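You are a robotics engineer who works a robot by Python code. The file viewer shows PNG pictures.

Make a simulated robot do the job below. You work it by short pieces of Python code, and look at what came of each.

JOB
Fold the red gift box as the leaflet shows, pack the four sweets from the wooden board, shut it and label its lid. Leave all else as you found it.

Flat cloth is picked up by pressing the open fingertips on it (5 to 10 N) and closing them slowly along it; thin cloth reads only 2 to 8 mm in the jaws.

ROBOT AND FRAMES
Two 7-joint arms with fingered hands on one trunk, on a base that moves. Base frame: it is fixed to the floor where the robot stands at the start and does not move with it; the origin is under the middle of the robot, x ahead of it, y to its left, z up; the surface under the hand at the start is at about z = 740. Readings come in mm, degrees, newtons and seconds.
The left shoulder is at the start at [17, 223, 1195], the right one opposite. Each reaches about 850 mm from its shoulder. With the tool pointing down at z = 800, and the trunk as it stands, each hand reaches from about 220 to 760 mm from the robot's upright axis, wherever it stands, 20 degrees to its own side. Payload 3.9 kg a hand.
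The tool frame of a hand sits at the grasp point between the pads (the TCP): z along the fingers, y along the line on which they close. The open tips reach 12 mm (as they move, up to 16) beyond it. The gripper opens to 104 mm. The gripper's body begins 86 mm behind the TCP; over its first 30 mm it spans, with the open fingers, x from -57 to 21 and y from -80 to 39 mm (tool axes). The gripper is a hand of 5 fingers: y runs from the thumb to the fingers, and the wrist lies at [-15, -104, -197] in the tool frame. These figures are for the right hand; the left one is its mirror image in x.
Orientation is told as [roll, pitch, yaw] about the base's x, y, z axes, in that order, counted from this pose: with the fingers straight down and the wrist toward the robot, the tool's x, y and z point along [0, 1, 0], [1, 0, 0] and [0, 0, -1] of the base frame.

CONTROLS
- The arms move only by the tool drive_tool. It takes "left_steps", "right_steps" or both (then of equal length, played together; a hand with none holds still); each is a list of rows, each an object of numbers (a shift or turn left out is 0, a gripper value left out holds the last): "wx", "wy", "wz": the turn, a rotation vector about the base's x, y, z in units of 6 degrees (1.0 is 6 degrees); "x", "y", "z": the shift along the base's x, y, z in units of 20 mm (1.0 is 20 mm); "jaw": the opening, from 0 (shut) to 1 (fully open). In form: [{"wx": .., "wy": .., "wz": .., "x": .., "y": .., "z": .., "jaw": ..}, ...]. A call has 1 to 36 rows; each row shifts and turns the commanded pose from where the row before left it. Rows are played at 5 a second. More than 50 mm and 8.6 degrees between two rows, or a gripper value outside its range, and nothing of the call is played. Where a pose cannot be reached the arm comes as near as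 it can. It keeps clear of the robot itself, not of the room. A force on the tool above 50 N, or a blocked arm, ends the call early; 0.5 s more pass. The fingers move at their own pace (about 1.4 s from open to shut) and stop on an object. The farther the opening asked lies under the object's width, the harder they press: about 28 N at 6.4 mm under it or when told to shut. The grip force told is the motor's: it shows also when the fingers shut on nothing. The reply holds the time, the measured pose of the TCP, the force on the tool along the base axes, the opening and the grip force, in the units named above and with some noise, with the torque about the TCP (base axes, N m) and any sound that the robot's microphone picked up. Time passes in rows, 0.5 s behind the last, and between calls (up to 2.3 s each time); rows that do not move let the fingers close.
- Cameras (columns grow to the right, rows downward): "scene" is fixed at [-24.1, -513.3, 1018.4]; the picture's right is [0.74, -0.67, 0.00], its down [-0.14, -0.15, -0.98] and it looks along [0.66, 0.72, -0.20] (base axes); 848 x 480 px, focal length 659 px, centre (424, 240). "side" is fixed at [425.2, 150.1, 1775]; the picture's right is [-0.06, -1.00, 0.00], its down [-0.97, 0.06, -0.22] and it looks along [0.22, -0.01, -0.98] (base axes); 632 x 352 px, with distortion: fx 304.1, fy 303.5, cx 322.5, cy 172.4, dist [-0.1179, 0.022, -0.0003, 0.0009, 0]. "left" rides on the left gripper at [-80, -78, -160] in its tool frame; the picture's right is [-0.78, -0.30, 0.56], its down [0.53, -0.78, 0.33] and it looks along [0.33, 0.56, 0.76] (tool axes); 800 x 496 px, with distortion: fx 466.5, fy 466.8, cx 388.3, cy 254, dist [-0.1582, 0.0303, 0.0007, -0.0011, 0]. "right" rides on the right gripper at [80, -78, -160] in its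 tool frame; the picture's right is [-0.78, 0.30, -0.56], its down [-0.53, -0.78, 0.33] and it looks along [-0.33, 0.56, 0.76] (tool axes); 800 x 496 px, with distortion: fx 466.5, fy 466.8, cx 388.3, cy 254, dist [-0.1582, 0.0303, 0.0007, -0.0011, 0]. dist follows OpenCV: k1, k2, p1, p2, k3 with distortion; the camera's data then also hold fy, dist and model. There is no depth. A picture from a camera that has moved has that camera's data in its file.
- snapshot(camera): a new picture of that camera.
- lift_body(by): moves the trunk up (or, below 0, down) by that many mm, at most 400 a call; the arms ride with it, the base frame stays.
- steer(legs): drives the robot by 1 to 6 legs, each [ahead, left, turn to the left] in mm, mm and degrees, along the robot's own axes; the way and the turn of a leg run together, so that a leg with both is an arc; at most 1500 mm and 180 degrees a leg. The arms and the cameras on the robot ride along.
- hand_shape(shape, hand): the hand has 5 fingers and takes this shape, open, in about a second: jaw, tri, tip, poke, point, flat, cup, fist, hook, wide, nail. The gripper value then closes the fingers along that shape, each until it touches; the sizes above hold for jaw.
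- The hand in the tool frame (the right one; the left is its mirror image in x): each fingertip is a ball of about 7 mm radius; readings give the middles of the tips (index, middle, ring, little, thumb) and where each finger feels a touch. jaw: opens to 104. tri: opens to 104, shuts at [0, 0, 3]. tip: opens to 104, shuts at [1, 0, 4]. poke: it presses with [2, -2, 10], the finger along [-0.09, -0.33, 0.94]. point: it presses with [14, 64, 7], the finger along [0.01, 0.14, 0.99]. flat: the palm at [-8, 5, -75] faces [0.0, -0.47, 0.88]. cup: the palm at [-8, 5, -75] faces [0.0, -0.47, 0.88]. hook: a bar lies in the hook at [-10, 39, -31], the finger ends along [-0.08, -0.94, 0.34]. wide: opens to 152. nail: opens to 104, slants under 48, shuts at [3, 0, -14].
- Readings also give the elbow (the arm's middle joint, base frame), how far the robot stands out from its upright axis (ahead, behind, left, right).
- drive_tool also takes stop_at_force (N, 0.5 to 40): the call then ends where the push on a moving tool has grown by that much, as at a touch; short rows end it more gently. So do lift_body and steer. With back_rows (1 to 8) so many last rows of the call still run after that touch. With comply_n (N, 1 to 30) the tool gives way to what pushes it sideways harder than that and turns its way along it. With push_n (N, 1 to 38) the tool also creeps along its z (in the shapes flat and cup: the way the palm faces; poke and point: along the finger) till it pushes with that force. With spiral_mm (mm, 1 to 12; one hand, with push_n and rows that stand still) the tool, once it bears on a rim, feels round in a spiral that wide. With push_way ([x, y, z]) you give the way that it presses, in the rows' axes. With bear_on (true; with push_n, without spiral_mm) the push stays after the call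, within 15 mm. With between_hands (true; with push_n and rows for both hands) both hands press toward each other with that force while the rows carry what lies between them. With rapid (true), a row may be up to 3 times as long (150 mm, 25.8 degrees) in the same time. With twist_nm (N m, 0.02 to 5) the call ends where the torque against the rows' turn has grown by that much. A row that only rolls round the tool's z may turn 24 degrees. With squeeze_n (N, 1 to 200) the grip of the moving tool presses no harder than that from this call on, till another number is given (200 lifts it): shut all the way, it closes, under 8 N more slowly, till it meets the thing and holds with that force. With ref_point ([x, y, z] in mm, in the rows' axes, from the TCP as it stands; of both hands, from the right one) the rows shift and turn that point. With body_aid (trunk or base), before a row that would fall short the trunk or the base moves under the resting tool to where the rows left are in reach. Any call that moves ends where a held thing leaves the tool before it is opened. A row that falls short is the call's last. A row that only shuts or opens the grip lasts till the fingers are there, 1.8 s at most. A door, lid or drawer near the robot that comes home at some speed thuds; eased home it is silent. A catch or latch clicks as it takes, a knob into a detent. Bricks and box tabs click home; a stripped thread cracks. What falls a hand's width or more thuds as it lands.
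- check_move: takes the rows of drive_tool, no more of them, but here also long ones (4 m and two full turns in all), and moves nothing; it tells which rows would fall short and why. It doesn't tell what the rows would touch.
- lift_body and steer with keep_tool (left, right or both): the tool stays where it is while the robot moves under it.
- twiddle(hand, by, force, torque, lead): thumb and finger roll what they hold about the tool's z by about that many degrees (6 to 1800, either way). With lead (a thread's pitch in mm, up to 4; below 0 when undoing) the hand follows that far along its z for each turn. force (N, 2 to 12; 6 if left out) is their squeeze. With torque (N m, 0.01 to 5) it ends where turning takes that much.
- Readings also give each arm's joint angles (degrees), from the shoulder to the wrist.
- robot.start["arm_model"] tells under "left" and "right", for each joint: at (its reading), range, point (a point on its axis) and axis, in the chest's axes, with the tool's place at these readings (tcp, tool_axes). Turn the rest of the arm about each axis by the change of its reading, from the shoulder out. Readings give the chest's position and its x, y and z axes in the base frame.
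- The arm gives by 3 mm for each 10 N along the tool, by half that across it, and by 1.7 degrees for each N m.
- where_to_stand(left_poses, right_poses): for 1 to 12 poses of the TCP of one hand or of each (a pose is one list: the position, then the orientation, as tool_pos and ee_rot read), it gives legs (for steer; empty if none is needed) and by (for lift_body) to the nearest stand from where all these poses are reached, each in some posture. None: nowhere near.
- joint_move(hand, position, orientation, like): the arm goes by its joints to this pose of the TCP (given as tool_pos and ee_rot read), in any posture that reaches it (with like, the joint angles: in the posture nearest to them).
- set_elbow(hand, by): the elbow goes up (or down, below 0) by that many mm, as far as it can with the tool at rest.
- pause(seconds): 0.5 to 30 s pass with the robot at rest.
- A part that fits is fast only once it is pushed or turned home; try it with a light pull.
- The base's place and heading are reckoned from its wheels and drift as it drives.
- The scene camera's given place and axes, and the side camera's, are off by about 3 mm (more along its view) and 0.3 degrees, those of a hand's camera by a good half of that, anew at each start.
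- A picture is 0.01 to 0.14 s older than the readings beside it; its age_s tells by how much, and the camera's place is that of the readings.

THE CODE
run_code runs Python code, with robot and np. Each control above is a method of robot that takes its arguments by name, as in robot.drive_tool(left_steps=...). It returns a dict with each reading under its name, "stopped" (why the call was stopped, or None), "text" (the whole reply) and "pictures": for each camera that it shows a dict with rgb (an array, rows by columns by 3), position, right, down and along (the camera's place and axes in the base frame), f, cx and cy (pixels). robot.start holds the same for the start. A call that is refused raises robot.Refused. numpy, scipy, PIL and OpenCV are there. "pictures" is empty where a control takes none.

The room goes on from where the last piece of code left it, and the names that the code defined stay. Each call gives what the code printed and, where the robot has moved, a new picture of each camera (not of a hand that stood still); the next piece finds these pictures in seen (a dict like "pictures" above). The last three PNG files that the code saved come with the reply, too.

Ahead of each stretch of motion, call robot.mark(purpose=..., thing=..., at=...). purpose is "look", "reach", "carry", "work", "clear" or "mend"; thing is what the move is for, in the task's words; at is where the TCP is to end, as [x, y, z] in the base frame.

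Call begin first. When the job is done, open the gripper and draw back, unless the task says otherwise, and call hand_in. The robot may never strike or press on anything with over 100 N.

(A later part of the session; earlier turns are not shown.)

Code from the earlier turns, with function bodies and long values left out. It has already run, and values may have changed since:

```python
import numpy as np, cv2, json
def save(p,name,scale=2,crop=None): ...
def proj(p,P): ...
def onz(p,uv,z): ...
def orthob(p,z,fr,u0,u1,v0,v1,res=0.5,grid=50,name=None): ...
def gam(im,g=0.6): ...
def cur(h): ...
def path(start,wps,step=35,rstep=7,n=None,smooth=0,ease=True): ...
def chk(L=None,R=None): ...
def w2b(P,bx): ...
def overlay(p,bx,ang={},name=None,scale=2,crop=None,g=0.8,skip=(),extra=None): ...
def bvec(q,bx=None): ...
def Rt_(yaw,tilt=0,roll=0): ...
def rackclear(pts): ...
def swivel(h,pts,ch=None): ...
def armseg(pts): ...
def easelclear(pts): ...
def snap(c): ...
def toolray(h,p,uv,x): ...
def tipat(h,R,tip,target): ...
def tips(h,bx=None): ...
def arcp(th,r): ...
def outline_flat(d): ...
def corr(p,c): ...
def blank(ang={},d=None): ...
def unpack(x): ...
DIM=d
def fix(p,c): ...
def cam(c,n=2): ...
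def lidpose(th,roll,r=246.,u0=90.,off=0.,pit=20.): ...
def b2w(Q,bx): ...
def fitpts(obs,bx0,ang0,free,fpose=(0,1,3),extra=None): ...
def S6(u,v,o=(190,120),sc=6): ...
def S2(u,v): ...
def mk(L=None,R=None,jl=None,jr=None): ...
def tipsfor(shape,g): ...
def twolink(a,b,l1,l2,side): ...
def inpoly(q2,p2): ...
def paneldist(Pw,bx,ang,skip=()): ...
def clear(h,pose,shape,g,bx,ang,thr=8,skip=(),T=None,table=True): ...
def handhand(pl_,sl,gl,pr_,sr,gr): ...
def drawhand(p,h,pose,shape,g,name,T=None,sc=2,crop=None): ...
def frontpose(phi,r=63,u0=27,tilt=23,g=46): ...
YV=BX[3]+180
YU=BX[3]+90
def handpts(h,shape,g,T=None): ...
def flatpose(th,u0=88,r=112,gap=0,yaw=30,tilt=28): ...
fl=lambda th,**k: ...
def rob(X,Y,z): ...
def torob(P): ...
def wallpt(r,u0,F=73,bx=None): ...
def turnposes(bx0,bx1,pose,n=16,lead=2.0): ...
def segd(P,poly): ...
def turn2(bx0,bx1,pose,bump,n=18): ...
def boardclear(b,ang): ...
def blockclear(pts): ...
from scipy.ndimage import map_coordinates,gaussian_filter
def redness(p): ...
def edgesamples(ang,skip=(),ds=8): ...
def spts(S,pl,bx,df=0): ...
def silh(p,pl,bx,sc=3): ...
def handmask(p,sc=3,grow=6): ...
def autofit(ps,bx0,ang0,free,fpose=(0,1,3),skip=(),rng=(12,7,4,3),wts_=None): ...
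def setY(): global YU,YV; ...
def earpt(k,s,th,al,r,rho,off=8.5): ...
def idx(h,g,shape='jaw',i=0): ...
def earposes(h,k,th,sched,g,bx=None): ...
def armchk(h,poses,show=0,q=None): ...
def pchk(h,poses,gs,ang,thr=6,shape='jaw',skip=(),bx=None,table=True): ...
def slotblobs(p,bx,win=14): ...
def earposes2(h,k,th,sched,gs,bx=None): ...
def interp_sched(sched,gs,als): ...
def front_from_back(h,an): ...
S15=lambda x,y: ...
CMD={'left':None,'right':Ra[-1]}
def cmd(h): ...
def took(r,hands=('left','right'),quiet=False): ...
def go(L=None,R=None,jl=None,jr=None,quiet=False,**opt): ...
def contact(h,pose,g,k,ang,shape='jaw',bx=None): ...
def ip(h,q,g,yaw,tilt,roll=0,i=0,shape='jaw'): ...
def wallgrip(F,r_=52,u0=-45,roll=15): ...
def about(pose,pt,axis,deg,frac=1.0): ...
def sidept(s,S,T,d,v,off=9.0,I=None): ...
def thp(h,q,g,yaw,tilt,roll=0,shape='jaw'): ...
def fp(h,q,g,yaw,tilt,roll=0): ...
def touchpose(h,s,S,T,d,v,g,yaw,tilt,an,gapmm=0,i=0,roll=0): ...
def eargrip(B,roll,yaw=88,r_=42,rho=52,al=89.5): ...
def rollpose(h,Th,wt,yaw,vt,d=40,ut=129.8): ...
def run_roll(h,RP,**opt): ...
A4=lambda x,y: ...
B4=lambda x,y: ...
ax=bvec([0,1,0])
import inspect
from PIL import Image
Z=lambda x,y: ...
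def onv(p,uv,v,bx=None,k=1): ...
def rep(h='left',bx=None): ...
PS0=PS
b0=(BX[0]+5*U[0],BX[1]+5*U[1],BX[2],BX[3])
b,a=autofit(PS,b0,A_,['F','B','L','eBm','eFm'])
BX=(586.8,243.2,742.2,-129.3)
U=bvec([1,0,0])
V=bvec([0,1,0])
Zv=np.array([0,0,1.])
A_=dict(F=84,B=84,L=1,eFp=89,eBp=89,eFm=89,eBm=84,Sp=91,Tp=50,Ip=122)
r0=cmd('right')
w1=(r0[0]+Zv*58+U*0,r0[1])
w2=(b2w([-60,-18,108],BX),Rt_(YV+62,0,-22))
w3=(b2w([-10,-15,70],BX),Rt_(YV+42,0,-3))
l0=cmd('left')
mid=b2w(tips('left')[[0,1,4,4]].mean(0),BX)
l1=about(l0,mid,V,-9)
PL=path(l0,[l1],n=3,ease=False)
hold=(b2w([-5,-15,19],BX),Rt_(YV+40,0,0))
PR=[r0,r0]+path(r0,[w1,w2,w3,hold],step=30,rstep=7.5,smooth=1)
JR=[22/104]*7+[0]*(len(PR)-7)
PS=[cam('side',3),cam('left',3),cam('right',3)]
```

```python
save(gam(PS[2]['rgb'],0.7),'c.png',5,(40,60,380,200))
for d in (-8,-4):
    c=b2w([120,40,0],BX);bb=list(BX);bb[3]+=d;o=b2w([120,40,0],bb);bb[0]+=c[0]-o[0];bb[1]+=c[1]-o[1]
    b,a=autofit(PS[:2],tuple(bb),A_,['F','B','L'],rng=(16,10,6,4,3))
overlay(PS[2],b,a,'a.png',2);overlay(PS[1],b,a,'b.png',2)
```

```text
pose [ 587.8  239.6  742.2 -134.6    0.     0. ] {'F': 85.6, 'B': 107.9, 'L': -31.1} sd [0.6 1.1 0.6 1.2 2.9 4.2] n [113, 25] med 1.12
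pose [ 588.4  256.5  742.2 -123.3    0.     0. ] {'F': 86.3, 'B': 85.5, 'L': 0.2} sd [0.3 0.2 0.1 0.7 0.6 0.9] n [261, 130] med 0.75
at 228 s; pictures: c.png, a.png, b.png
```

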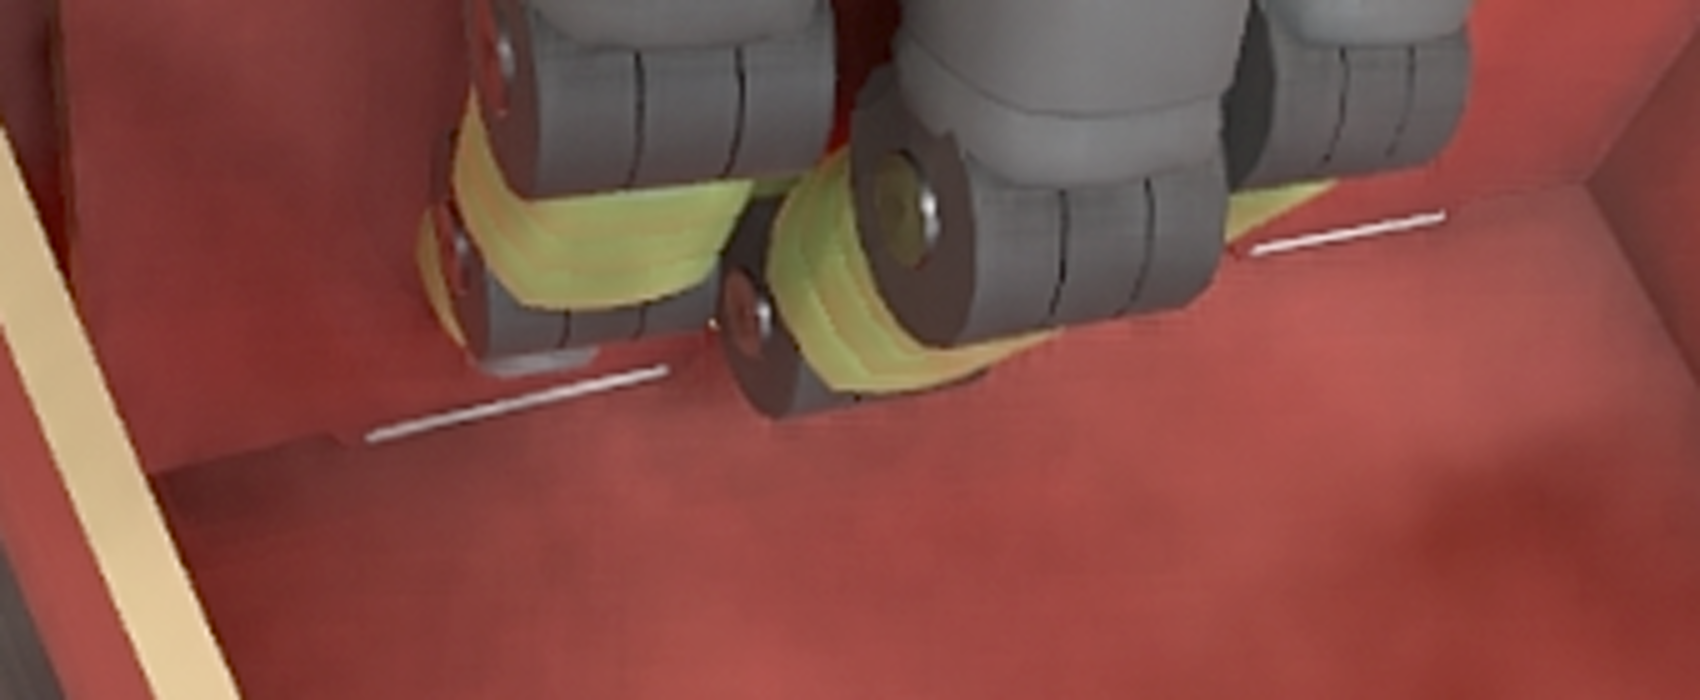

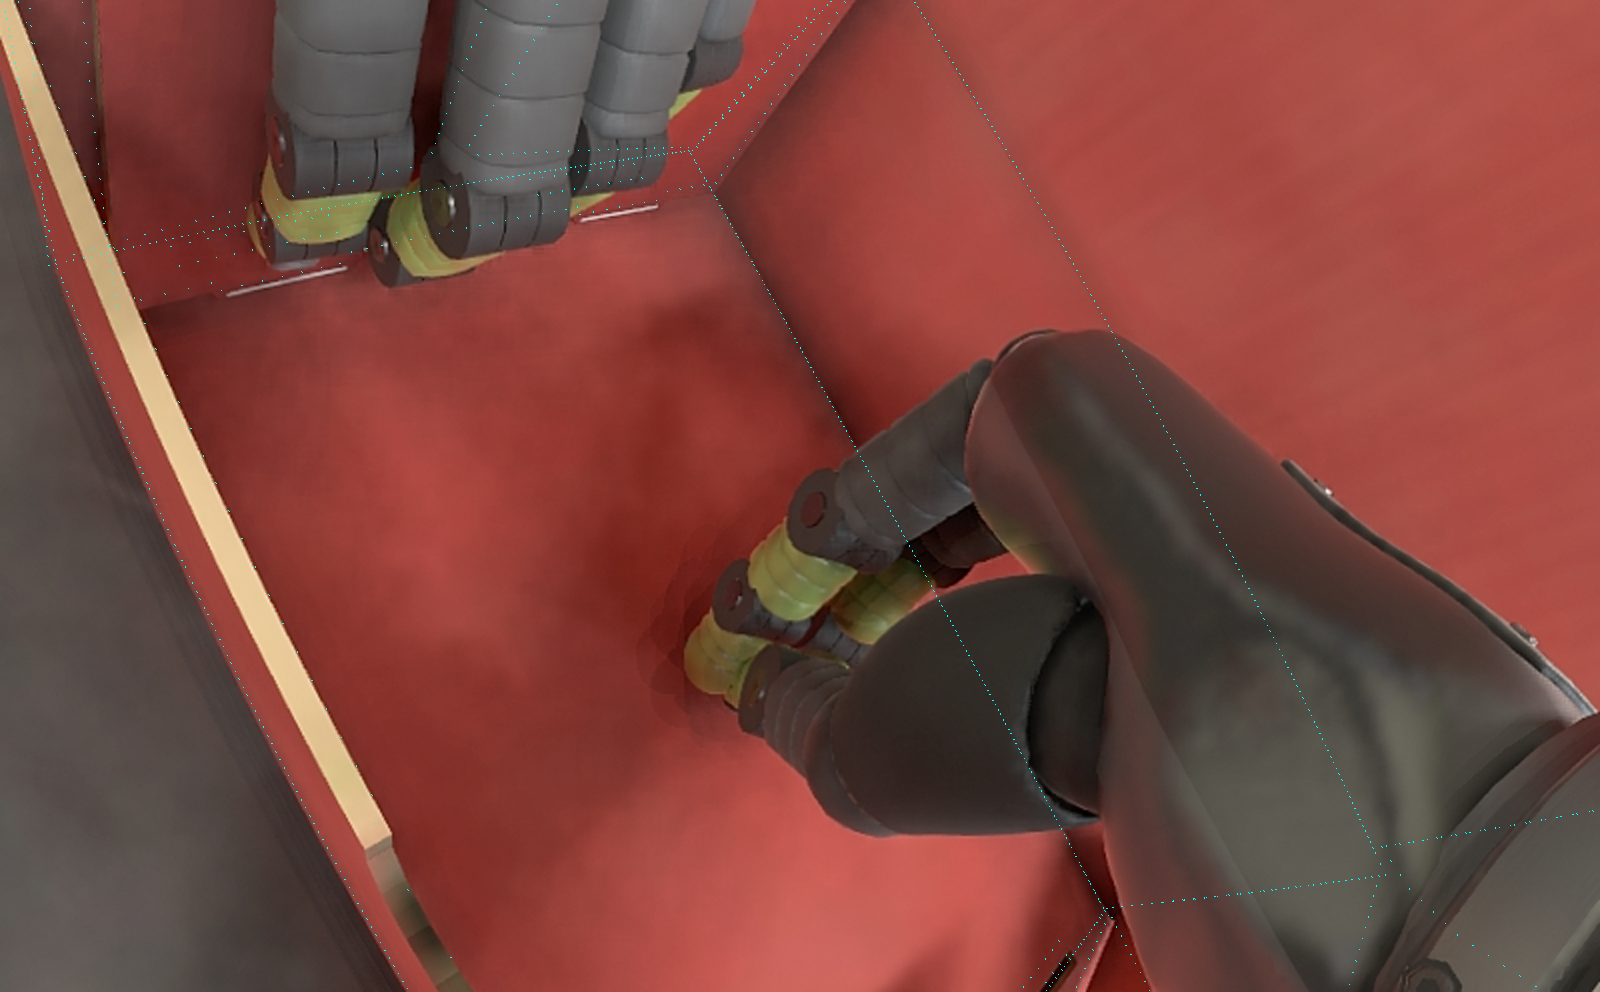

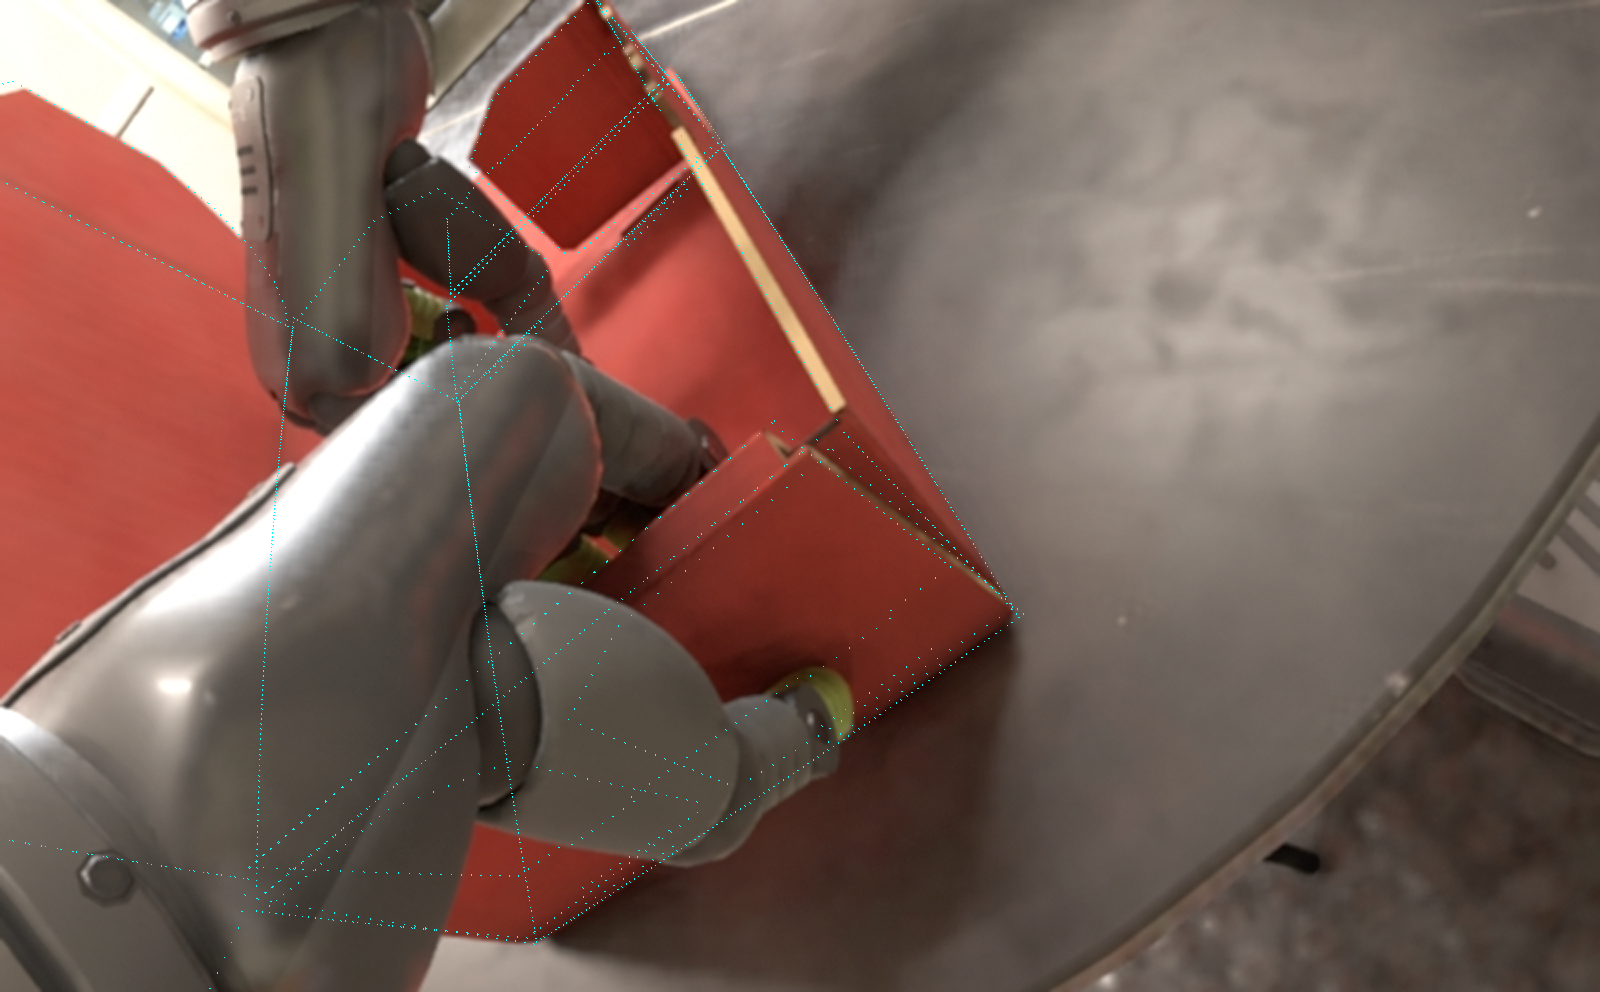

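```python
BX=(588.4,256.5,742.2,-123.3);setY();U=bvec([1,0,0]);V=bvec([0,1,0])
for uv in [(114,147.5),(173,134),(291,110),(329,103)]: print(onv(PS[2],uv,0.5,k=2).round(1))
r0=cur('right');print(w2b(r0[0],BX),tips('left'))
robot.mark(purpose='work',thing='floor of the gift box, hold it down',at=(r0[0]-Zv*8).tolist())
r=go(None,[(r0[0]-Zv*4,r0[1])]*3,push_n=24,push_way=[0,0,-1],bear_on=True);rep()
l0=cur('left');CMD['left']=None;l0=cmd('left');l1=(l0[0]+U*9+Zv*1.5,l0[1])
robot.mark(purpose='work',thing='left inner wall of the gift box',at=l1[0].tolist())
r=go(path(l0,[l1],n=4,ease=False)+[l1],None,stop_at_force=18);rep()
PS=[cam('side',3),cam('left',3),cam('right',3)]
save(gam(PS[2]['rgb'],0.7),'c.png',4,(40,40,380,200))
```

```text
[105.2  51.7   0.5]
[105.2  27.2   0.5]
[104.9 -33.4   0.5]
[104.8 -57.8   0.5]
[-9.47252457 -2.15436262 17.9       ] [[101.   45.2  27.2]
 [101.8  29.   28.5]
 [101.1  12.6  32.7]
 [ 99.9  -0.6  44.3]
 [124.6  39.4  27.4]]
t 229.1 stopped None
  right [596.7, 256.2, 752.2] [0.1, -0.5, 90.6] F [-0.5, -3.2, 19.1] gap 0.0 gf 28.2 q [28.0, 3.0, -38.0, 65.0, 20.0, -50.0, -2.0]
  > left_mean force: [0.93, 0.97, -0.5]
  > left_touch: [[-5.0, 15.3, 3.8], [10.5, 12.8, 2.9], [26.3, 11.4, -0.9], -, [-0.3, -1.2, 2.2]]
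  > right_mean force: [-0.32, -2.09, 14.56]
  > right_still pressing with: 24
  > right joints allow a turn about the tool's z of: [30.0, -60.0]
  > stops so far: 1
left F [ 0.35 -2.17 -1.  ] M [ 0.   -0.09  0.09] tcp [120.2  39.   29.1]
right F [-1.34  2.95 19.1 ] M [ 0.04 -0.04 -0.03] tcp [-7.1 -4.3 10. ]
 y [19.1 17.3 16.9 18.1 -6. ] tips [[101.4, 47.0, 26.4], [101.8, 29.5, 27.7], [101.1, 13.1, 31.9], [99.9, -0.1, 43.5], [126.0, 39.9, 25.9]]
 touch [[-5.0, 15.3, 3.8], [10.5, 12.8, 2.9], [26.3, 11.4, -0.9], None, [-0.3, -1.2, 2.2]]
t 230.5 stopped None
  left [462.4, 293.5, 772.2] [0.3, -5.7, -38.4] F [9.2, -0.5, -7.4] gap 13.7 gf 27.9 q [42.0, 26.0, -53.0, 56.0, -86.0, 67.0, 92.0]
  > left_touch: [[-6.5, 14.6, 3.8], [11.1, 13.2, 3.2], [26.3, 11.9, -0.8], -, [-0.5, 0.5, 1.7]]
  > right_still pressing with: 24
  > right_touch: [[5.8, 1.1, 5.3], -, -, -, -]
  > left joints allow a turn about the tool's z of: [50.0, -70.0]
  > stops so far: 1
left F [-7.96 -4.63 -7.4 ] M [-0.   -0.16  0.1 ] tcp [125.6  38.3  30. ]
right F [ 3.03  4.86 24.4 ] M [ 0.07 -0.04  0.  ] tcp [-5.2 -5.8 10.8]
 y [19.1 17.3 16.9 18.1 -4.5] tips [[106.8, 46.2, 27.4], [107.2, 28.7, 28.7], [106.6, 12.4, 32.9], [105.3, -0.8, 44.5], [129.8, 38.2, 26.9]]
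 touch [[-6.5, 14.6, 3.8], [11.1, 13.2, 3.2], [26.3, 11.9, -0.8], None, [-0.5, 0.5, 1.7]]
at 230 s; pictures: scene, right, left, side, c.png
```

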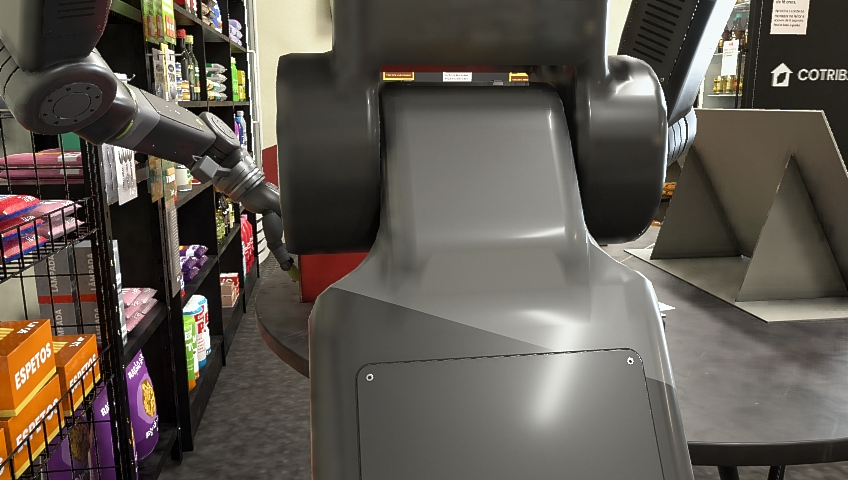

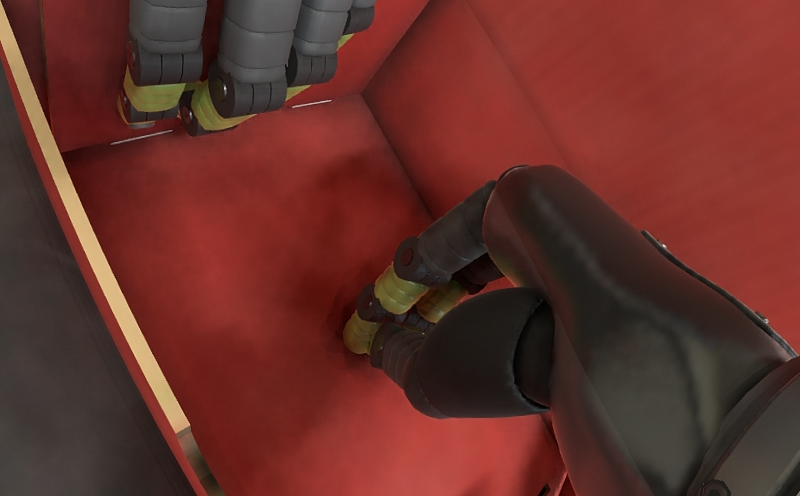

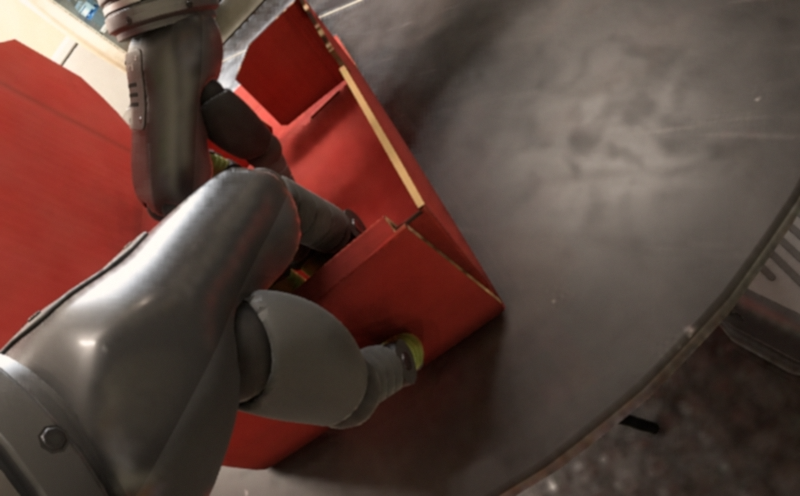

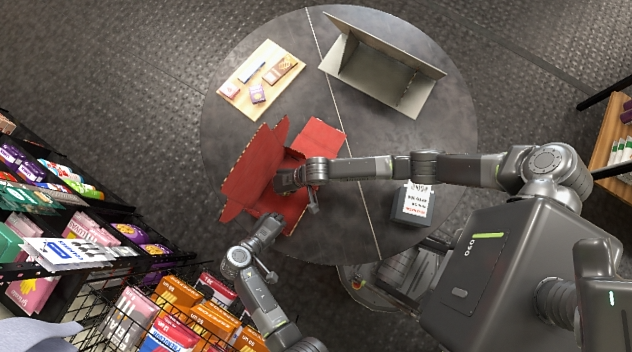

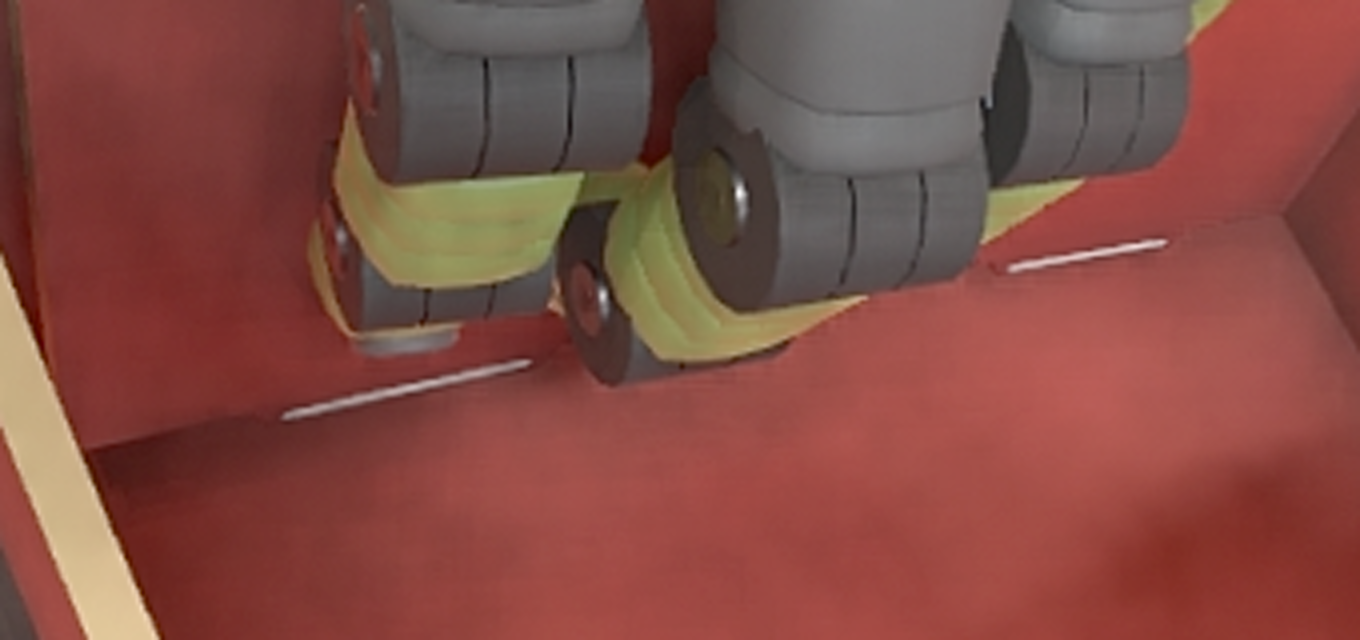

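```python
b,a=autofit(PS[:2],BX,A_,['F','B','L'],rng=(8,5,4,3))
def tabs(p,bx,roi=(0,0,800,496)):
    im=p['rgb'].astype(float);m=(im[...,2]>105)&(im[...,0]>130)&(im[...,0]-im[...,1]>5)&(im[...,0]-im[...,1]<70)&(np.abs(im[...,1]-im[...,2])<18)
    n,lab,st,ce=cv2.connectedComponentsWithStats(m.astype(np.uint8))
    for i in range(1,n):
        if st[i,4]<15 or st[i,4]>500: continue
        ys,xs=np.nonzero(lab==i);Q=w2b(onz(p,np.c_[xs,ys],bx[2]+0.5),bx)
        if np.ptp(Q[:,1])>15 and np.ptp(Q[:,0])<6: print('tab u',Q[:,0].mean().round(1),'v',Q[:,1].min().round(),Q[:,1].max().round())
tabs(PS[2],b)
overlay(PS[1],b,a,'a.png',5,(330,170,530,330))
save(gam(PS[1]['rgb'],0.6),'b.png',16,(370,200,430,245))
```

```text
pose [ 585.1  258.8  742.2 -123.5    0.     0. ] {'F': 85.8, 'B': 86.5, 'L': 0.3} sd [0.3 0.2 0.1 0.4 0.6 0.9] n [259, 131] med 0.75
tab u 105.1 v -57.0 -33.0
tab u 104.8 v 31.0 47.0
at 230 s; pictures: a.png, b.png
```

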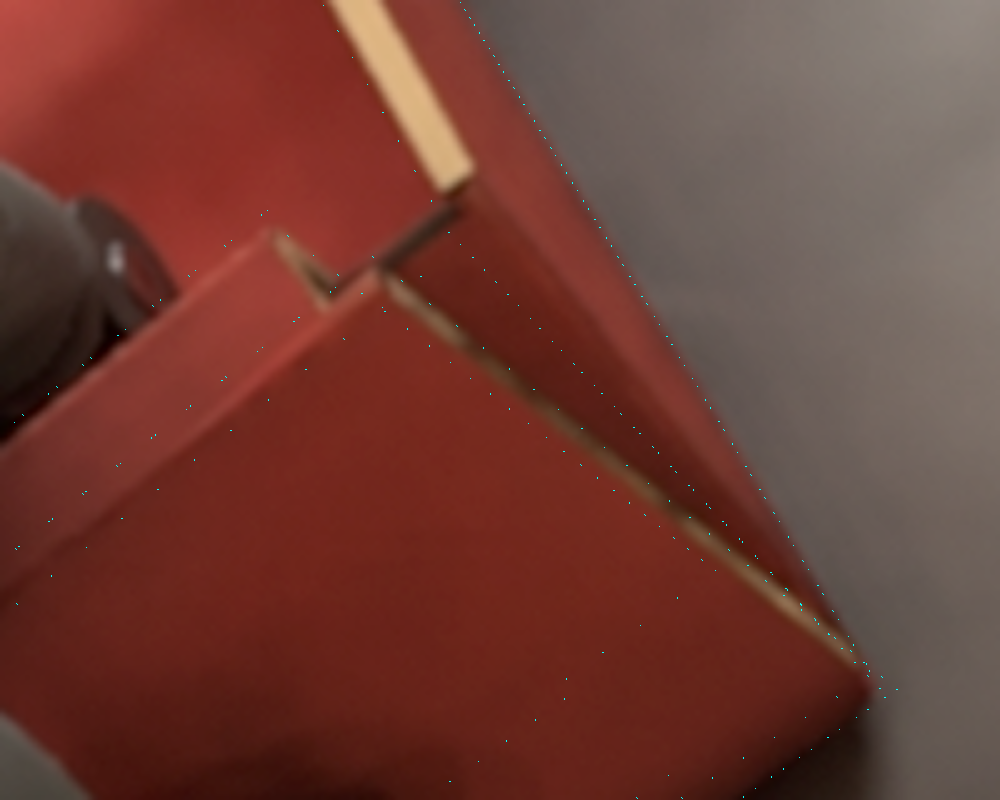

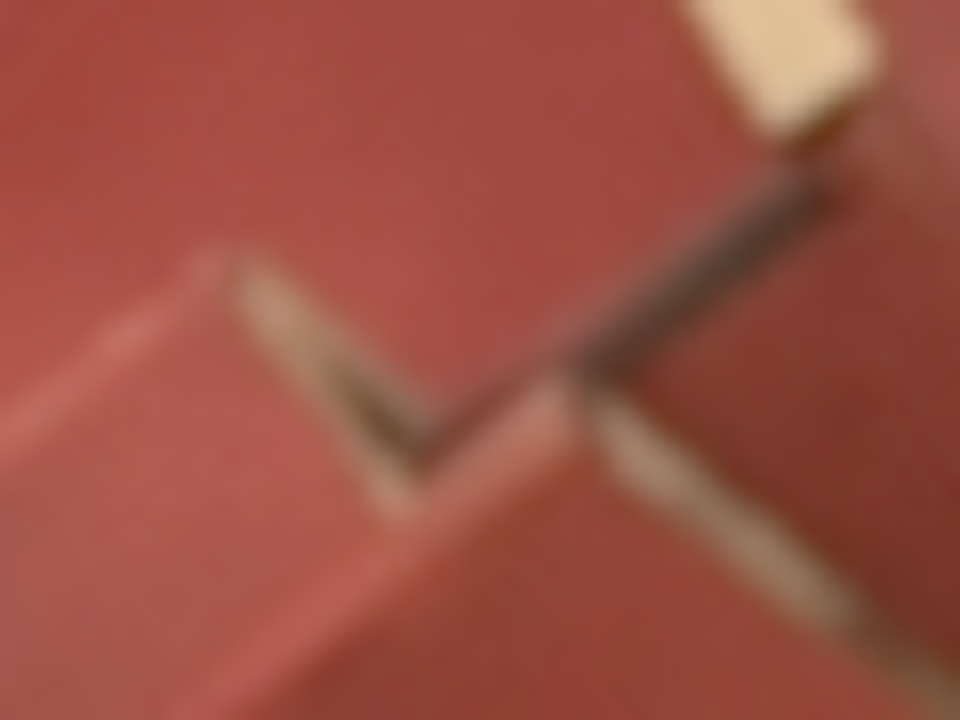

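```python
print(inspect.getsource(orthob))
def orthobox(p,bx,u0,u1,v0,v1,w=0,res=0.2):
    us=np.arange(u0,u1,res);vs=np.arange(v0,v1,res);UU,VV=np.meshgrid(us,vs)
    uv=proj(p,b2w(np.stack([UU,VV,np.full_like(UU,w)],-1),bx)).astype(np.float32)
    return cv2.remap(p['rgb'],uv[...,0],uv[...,1],cv2.INTER_CUBIC),us,vs
bx0=(592.5,239.6,742.2,-129.3)
im,us,vs=orthobox(PS0[2],bx0,-230,-100,-85,90,0,0.16)
g=im[...,0].astype(float);hp_=g-gaussian_filter(g,20)
Image.fromarray(np.hstack([im,np.repeat(np.clip(128+hp_*12,0,255).astype(np.uint8)[...,None],3,2)])).save('a.png')
import matplotlib;matplotlib.use('Agg');import matplotlib.pyplot as plt
fig,ax=plt.subplots(figsize=(14,5))
for v0,v1 in ((35,50),(0,20),(-20,0),(60,72)):
    ax.plot(us,g[(vs>v0)&(vs<v1)].mean(0),label=str(v0))
ax.legend();ax.set_xticks(range(-230,-100,5));ax.grid();fig.savefig('b.png')
```

```text
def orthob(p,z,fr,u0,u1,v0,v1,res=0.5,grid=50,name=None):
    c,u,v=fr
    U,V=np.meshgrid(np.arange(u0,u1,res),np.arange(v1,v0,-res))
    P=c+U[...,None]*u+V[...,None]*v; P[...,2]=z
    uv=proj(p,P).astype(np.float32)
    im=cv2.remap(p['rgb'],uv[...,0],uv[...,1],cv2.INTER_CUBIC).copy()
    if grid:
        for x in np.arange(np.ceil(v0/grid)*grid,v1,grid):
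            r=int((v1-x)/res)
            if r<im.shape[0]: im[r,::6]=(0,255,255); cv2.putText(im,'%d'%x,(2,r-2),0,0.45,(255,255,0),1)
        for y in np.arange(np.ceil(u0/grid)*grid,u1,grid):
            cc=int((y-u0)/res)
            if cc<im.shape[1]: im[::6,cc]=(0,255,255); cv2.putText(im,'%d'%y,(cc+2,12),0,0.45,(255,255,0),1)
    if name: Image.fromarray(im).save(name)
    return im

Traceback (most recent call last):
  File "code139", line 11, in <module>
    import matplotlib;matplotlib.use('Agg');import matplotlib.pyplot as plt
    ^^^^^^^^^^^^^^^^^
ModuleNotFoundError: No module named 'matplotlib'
at 230 s; pictures: a.png
```

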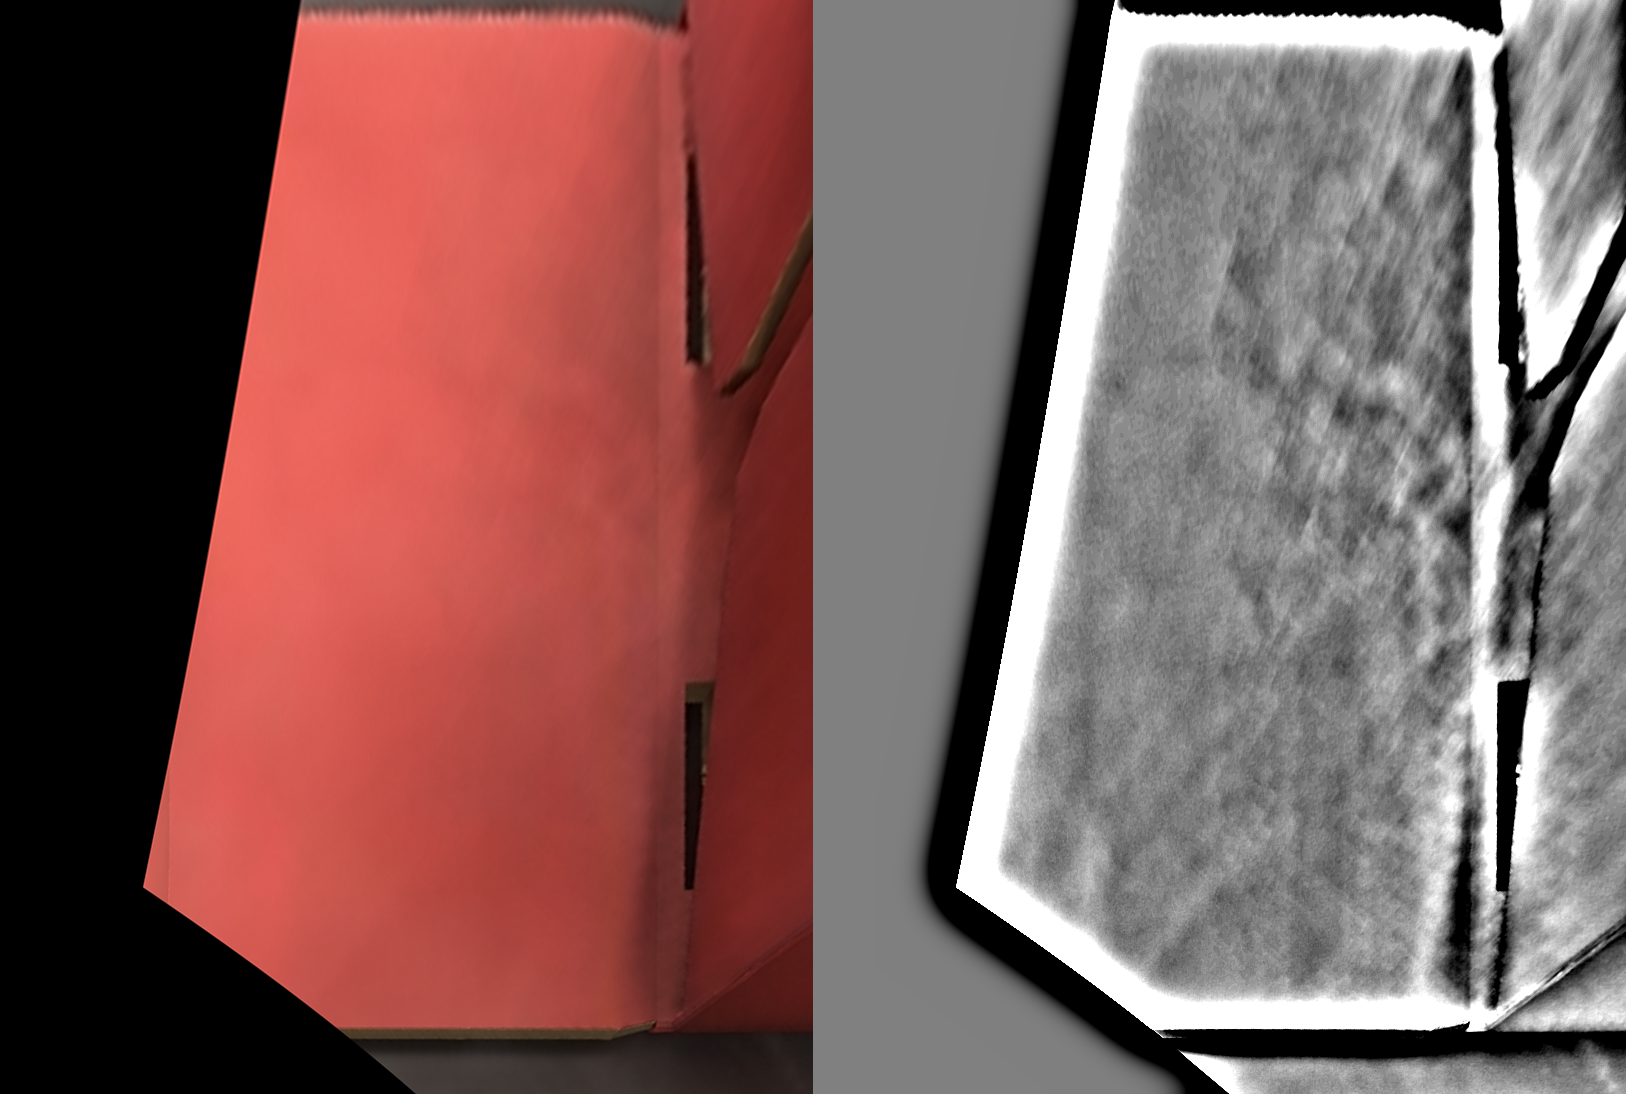

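```python
DIM0=dict(DIM)
DIM.update(a=122.0,ae=118.6,ho=78.1,st=6.8,hi=76.6,s0=112.9,s1=117.4)
A_=dict(F=85.5,B=86,L=0,eFp=89,eBp=89,eFm=89,eBm=84,Sp=90,Tp=72,Ip=102)
CMD['left']=None;l0=cmd('left')
l1=(b2w([115.5,38,28],BX),Rt_(YU,4,0));l2=(b2w([113.8,38,16],BX),Rt_(YU,2,0))
PL=[(l0[0]-U*3,l0[1]),l1,((l1[0]+l2[0])/2,l2[1]),l2]
pchk('left',[l2],26,A_,thr=5);armchk('left',PL)
robot.mark(purpose='reach',thing='left double wall, low down',at=l2[0].tolist())
r=go(PL,None,jl=[26/104]*4,stop_at_force=12);rep()
PS=[cam('side',3),cam('left',3),cam('right',3)]
b,a=autofit(PS[:2],BX,A_,['F','B','L'],rng=(8,5,4,3));tabs(PS[2],b);print(tips('left',b))
```

```text
left 0 [114.  38.  16.] [(3, 'th', 'Sp'), (4, 'f1', 'base'), (5, 'f0', 'base')]
left err 0.1 rack 161 easel 727 block 454 qend [ 41.  25. -56.  58. -91.  62. 100.] elbow [ 219.  345. 1044.]
t 232.2 stopped None
  left [464.9, 292.5, 758.6] [0.2, -1.6, -33.3] F [-9.4, 4.6, 1.6] gap 23.1 gf 10.7 q [42.0, 26.0, -56.0, 58.0, -92.0, 62.0, 100.0]
  > left_touch: [[-6.0, 9.1, 1.6], -, -, -, [-1.6, -0.4, -0.9]]
  > right_still pressing with: 24
  > right_touch: [[5.1, 1.5, 4.6], -, -, -, -]
  > left joints allow a turn about the tool's z of: [40.0, -60.0]
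  > stops so far: 1
left F [10.38  1.32  1.6 ] M [-0.01  0.04  0.01] tcp [123.   37.7  16.4]
right F [-2.64  2.93 23.9 ] M [ 0.07 -0.06  0.02] tcp [-4.8 -6.7 10.7]
 y [13.6 16.8 21.  22.1 -4.5] tips [[109.3, 43.6, 14.5], [106.2, 26.5, 17.0], [102.0, 10.2, 17.2], [101.2, -5.4, 29.6], [127.5, 39.5, 16.5]]
 touch [[-6.0, 9.1, 1.6], None, None, None, [-1.6, -0.4, -0.9]]
pose [ 586.   256.9  742.2 -123.1    0.     0. ] {'F': 90.9, 'B': 83.3, 'L': 1.3} sd [0.3 0.2 0.1 2.2 0.6 0.9] n [215, 86] med 0.51
[[107.2  42.3  14.5]
 [104.   25.2  17. ]
 [ 99.8   8.9  17.2]
 [ 99.   -6.7  29.6]
 [125.3  38.2  16.5]]
at 232 s; pictures: scene, left, side
```

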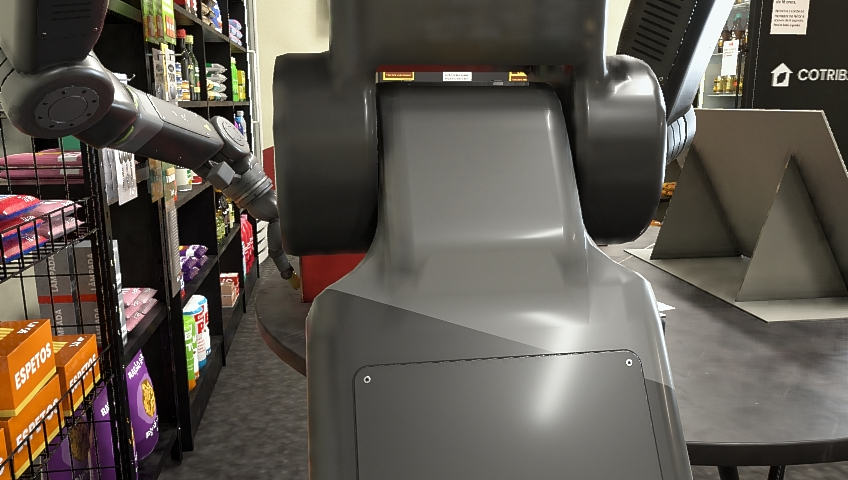

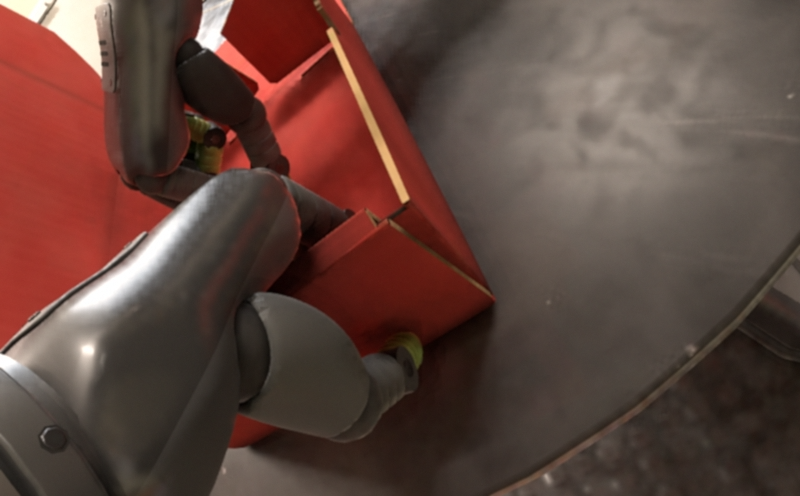

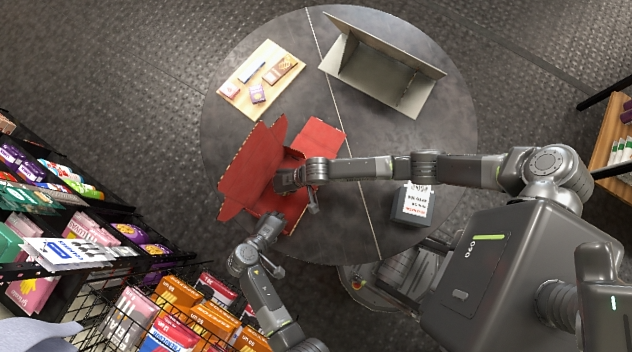

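```python
save(gam(PS[2]['rgb'],0.7),'c.png',4,(20,20,400,200))
save(gam(PS[1]['rgb'],0.7),'b.png',5,(320,160,520,320))
print(r['text'])
```

```text
time: 232.2
left_tool_pos: [464.9, 292.5, 758.6]
left_ee_rot: [0.2, -1.6, -33.3]
left_wrist_force: [-9.4, 4.6, 1.6]
left_moment: [-0.01, -0.04, 0.01]
left_finger_gap: 23.1
left_finger_force: 10.7
left_shape: jaw
left_fingertips: [[-5.9, 13.6, 2.3], [11.2, 16.8, -0.1], [27.5, 21.0, -0.1], [43.2, 22.1, -12.4], [-1.8, -4.5, -0.2]]
left_touch: [[-6.0, 9.1, 1.6], -, -, -, [-1.6, -0.4, -0.9]]
left_joint angles: [41.5, 25.5, -55.5, 58.2, -91.6, 62.4, 100.1]
left_elbow: [143.2, 199.4, 1046.5]
right_tool_pos: [596.1, 259.5, 752.9]
right_ee_rot: [0.1, -0.8, 90.7]
right_wrist_force: [0.6, -3.9, 23.9]
right_still pressing with: 24
right_moment: [-0.03, 0.09, 0.02]
right_finger_gap: 0.0
right_finger_force: 28.1
right_shape: tri
right_fingertips: [[7.6, -0.8, 2.2], [-9.8, 0.8, 1.8], [-25.1, -4.1, -66.7], [-36.4, -4.8, -70.5], [-0.6, 2.5, -0.1]]
right_touch: [[5.1, 1.5, 4.6], -, -, -, -]
right_joint angles: [28.5, 2.6, -38.0, 64.7, 20.7, -48.9, -2.4]
right_elbow: [603.6, -149.6, 985.4]
left joints allow a turn about the tool's z of: [40.0, -60.0]
trunk travel left (down, up): [-379.0, 12.0]
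robot x, y, heading: [315.3, -173.5, 56.5]
stands out: [570.0, 312.0, 430.0, 299.0]
chest position: [294.0, -198.8, 1264.3]
chest axes: [[0.5534, 0.8329, 0.0004], [-0.8329, 0.5534, -0.0024], [-0.0022, 0.001, 1.0]]
stops so far: 1
at 232 s; pictures: c.png, b.png
```

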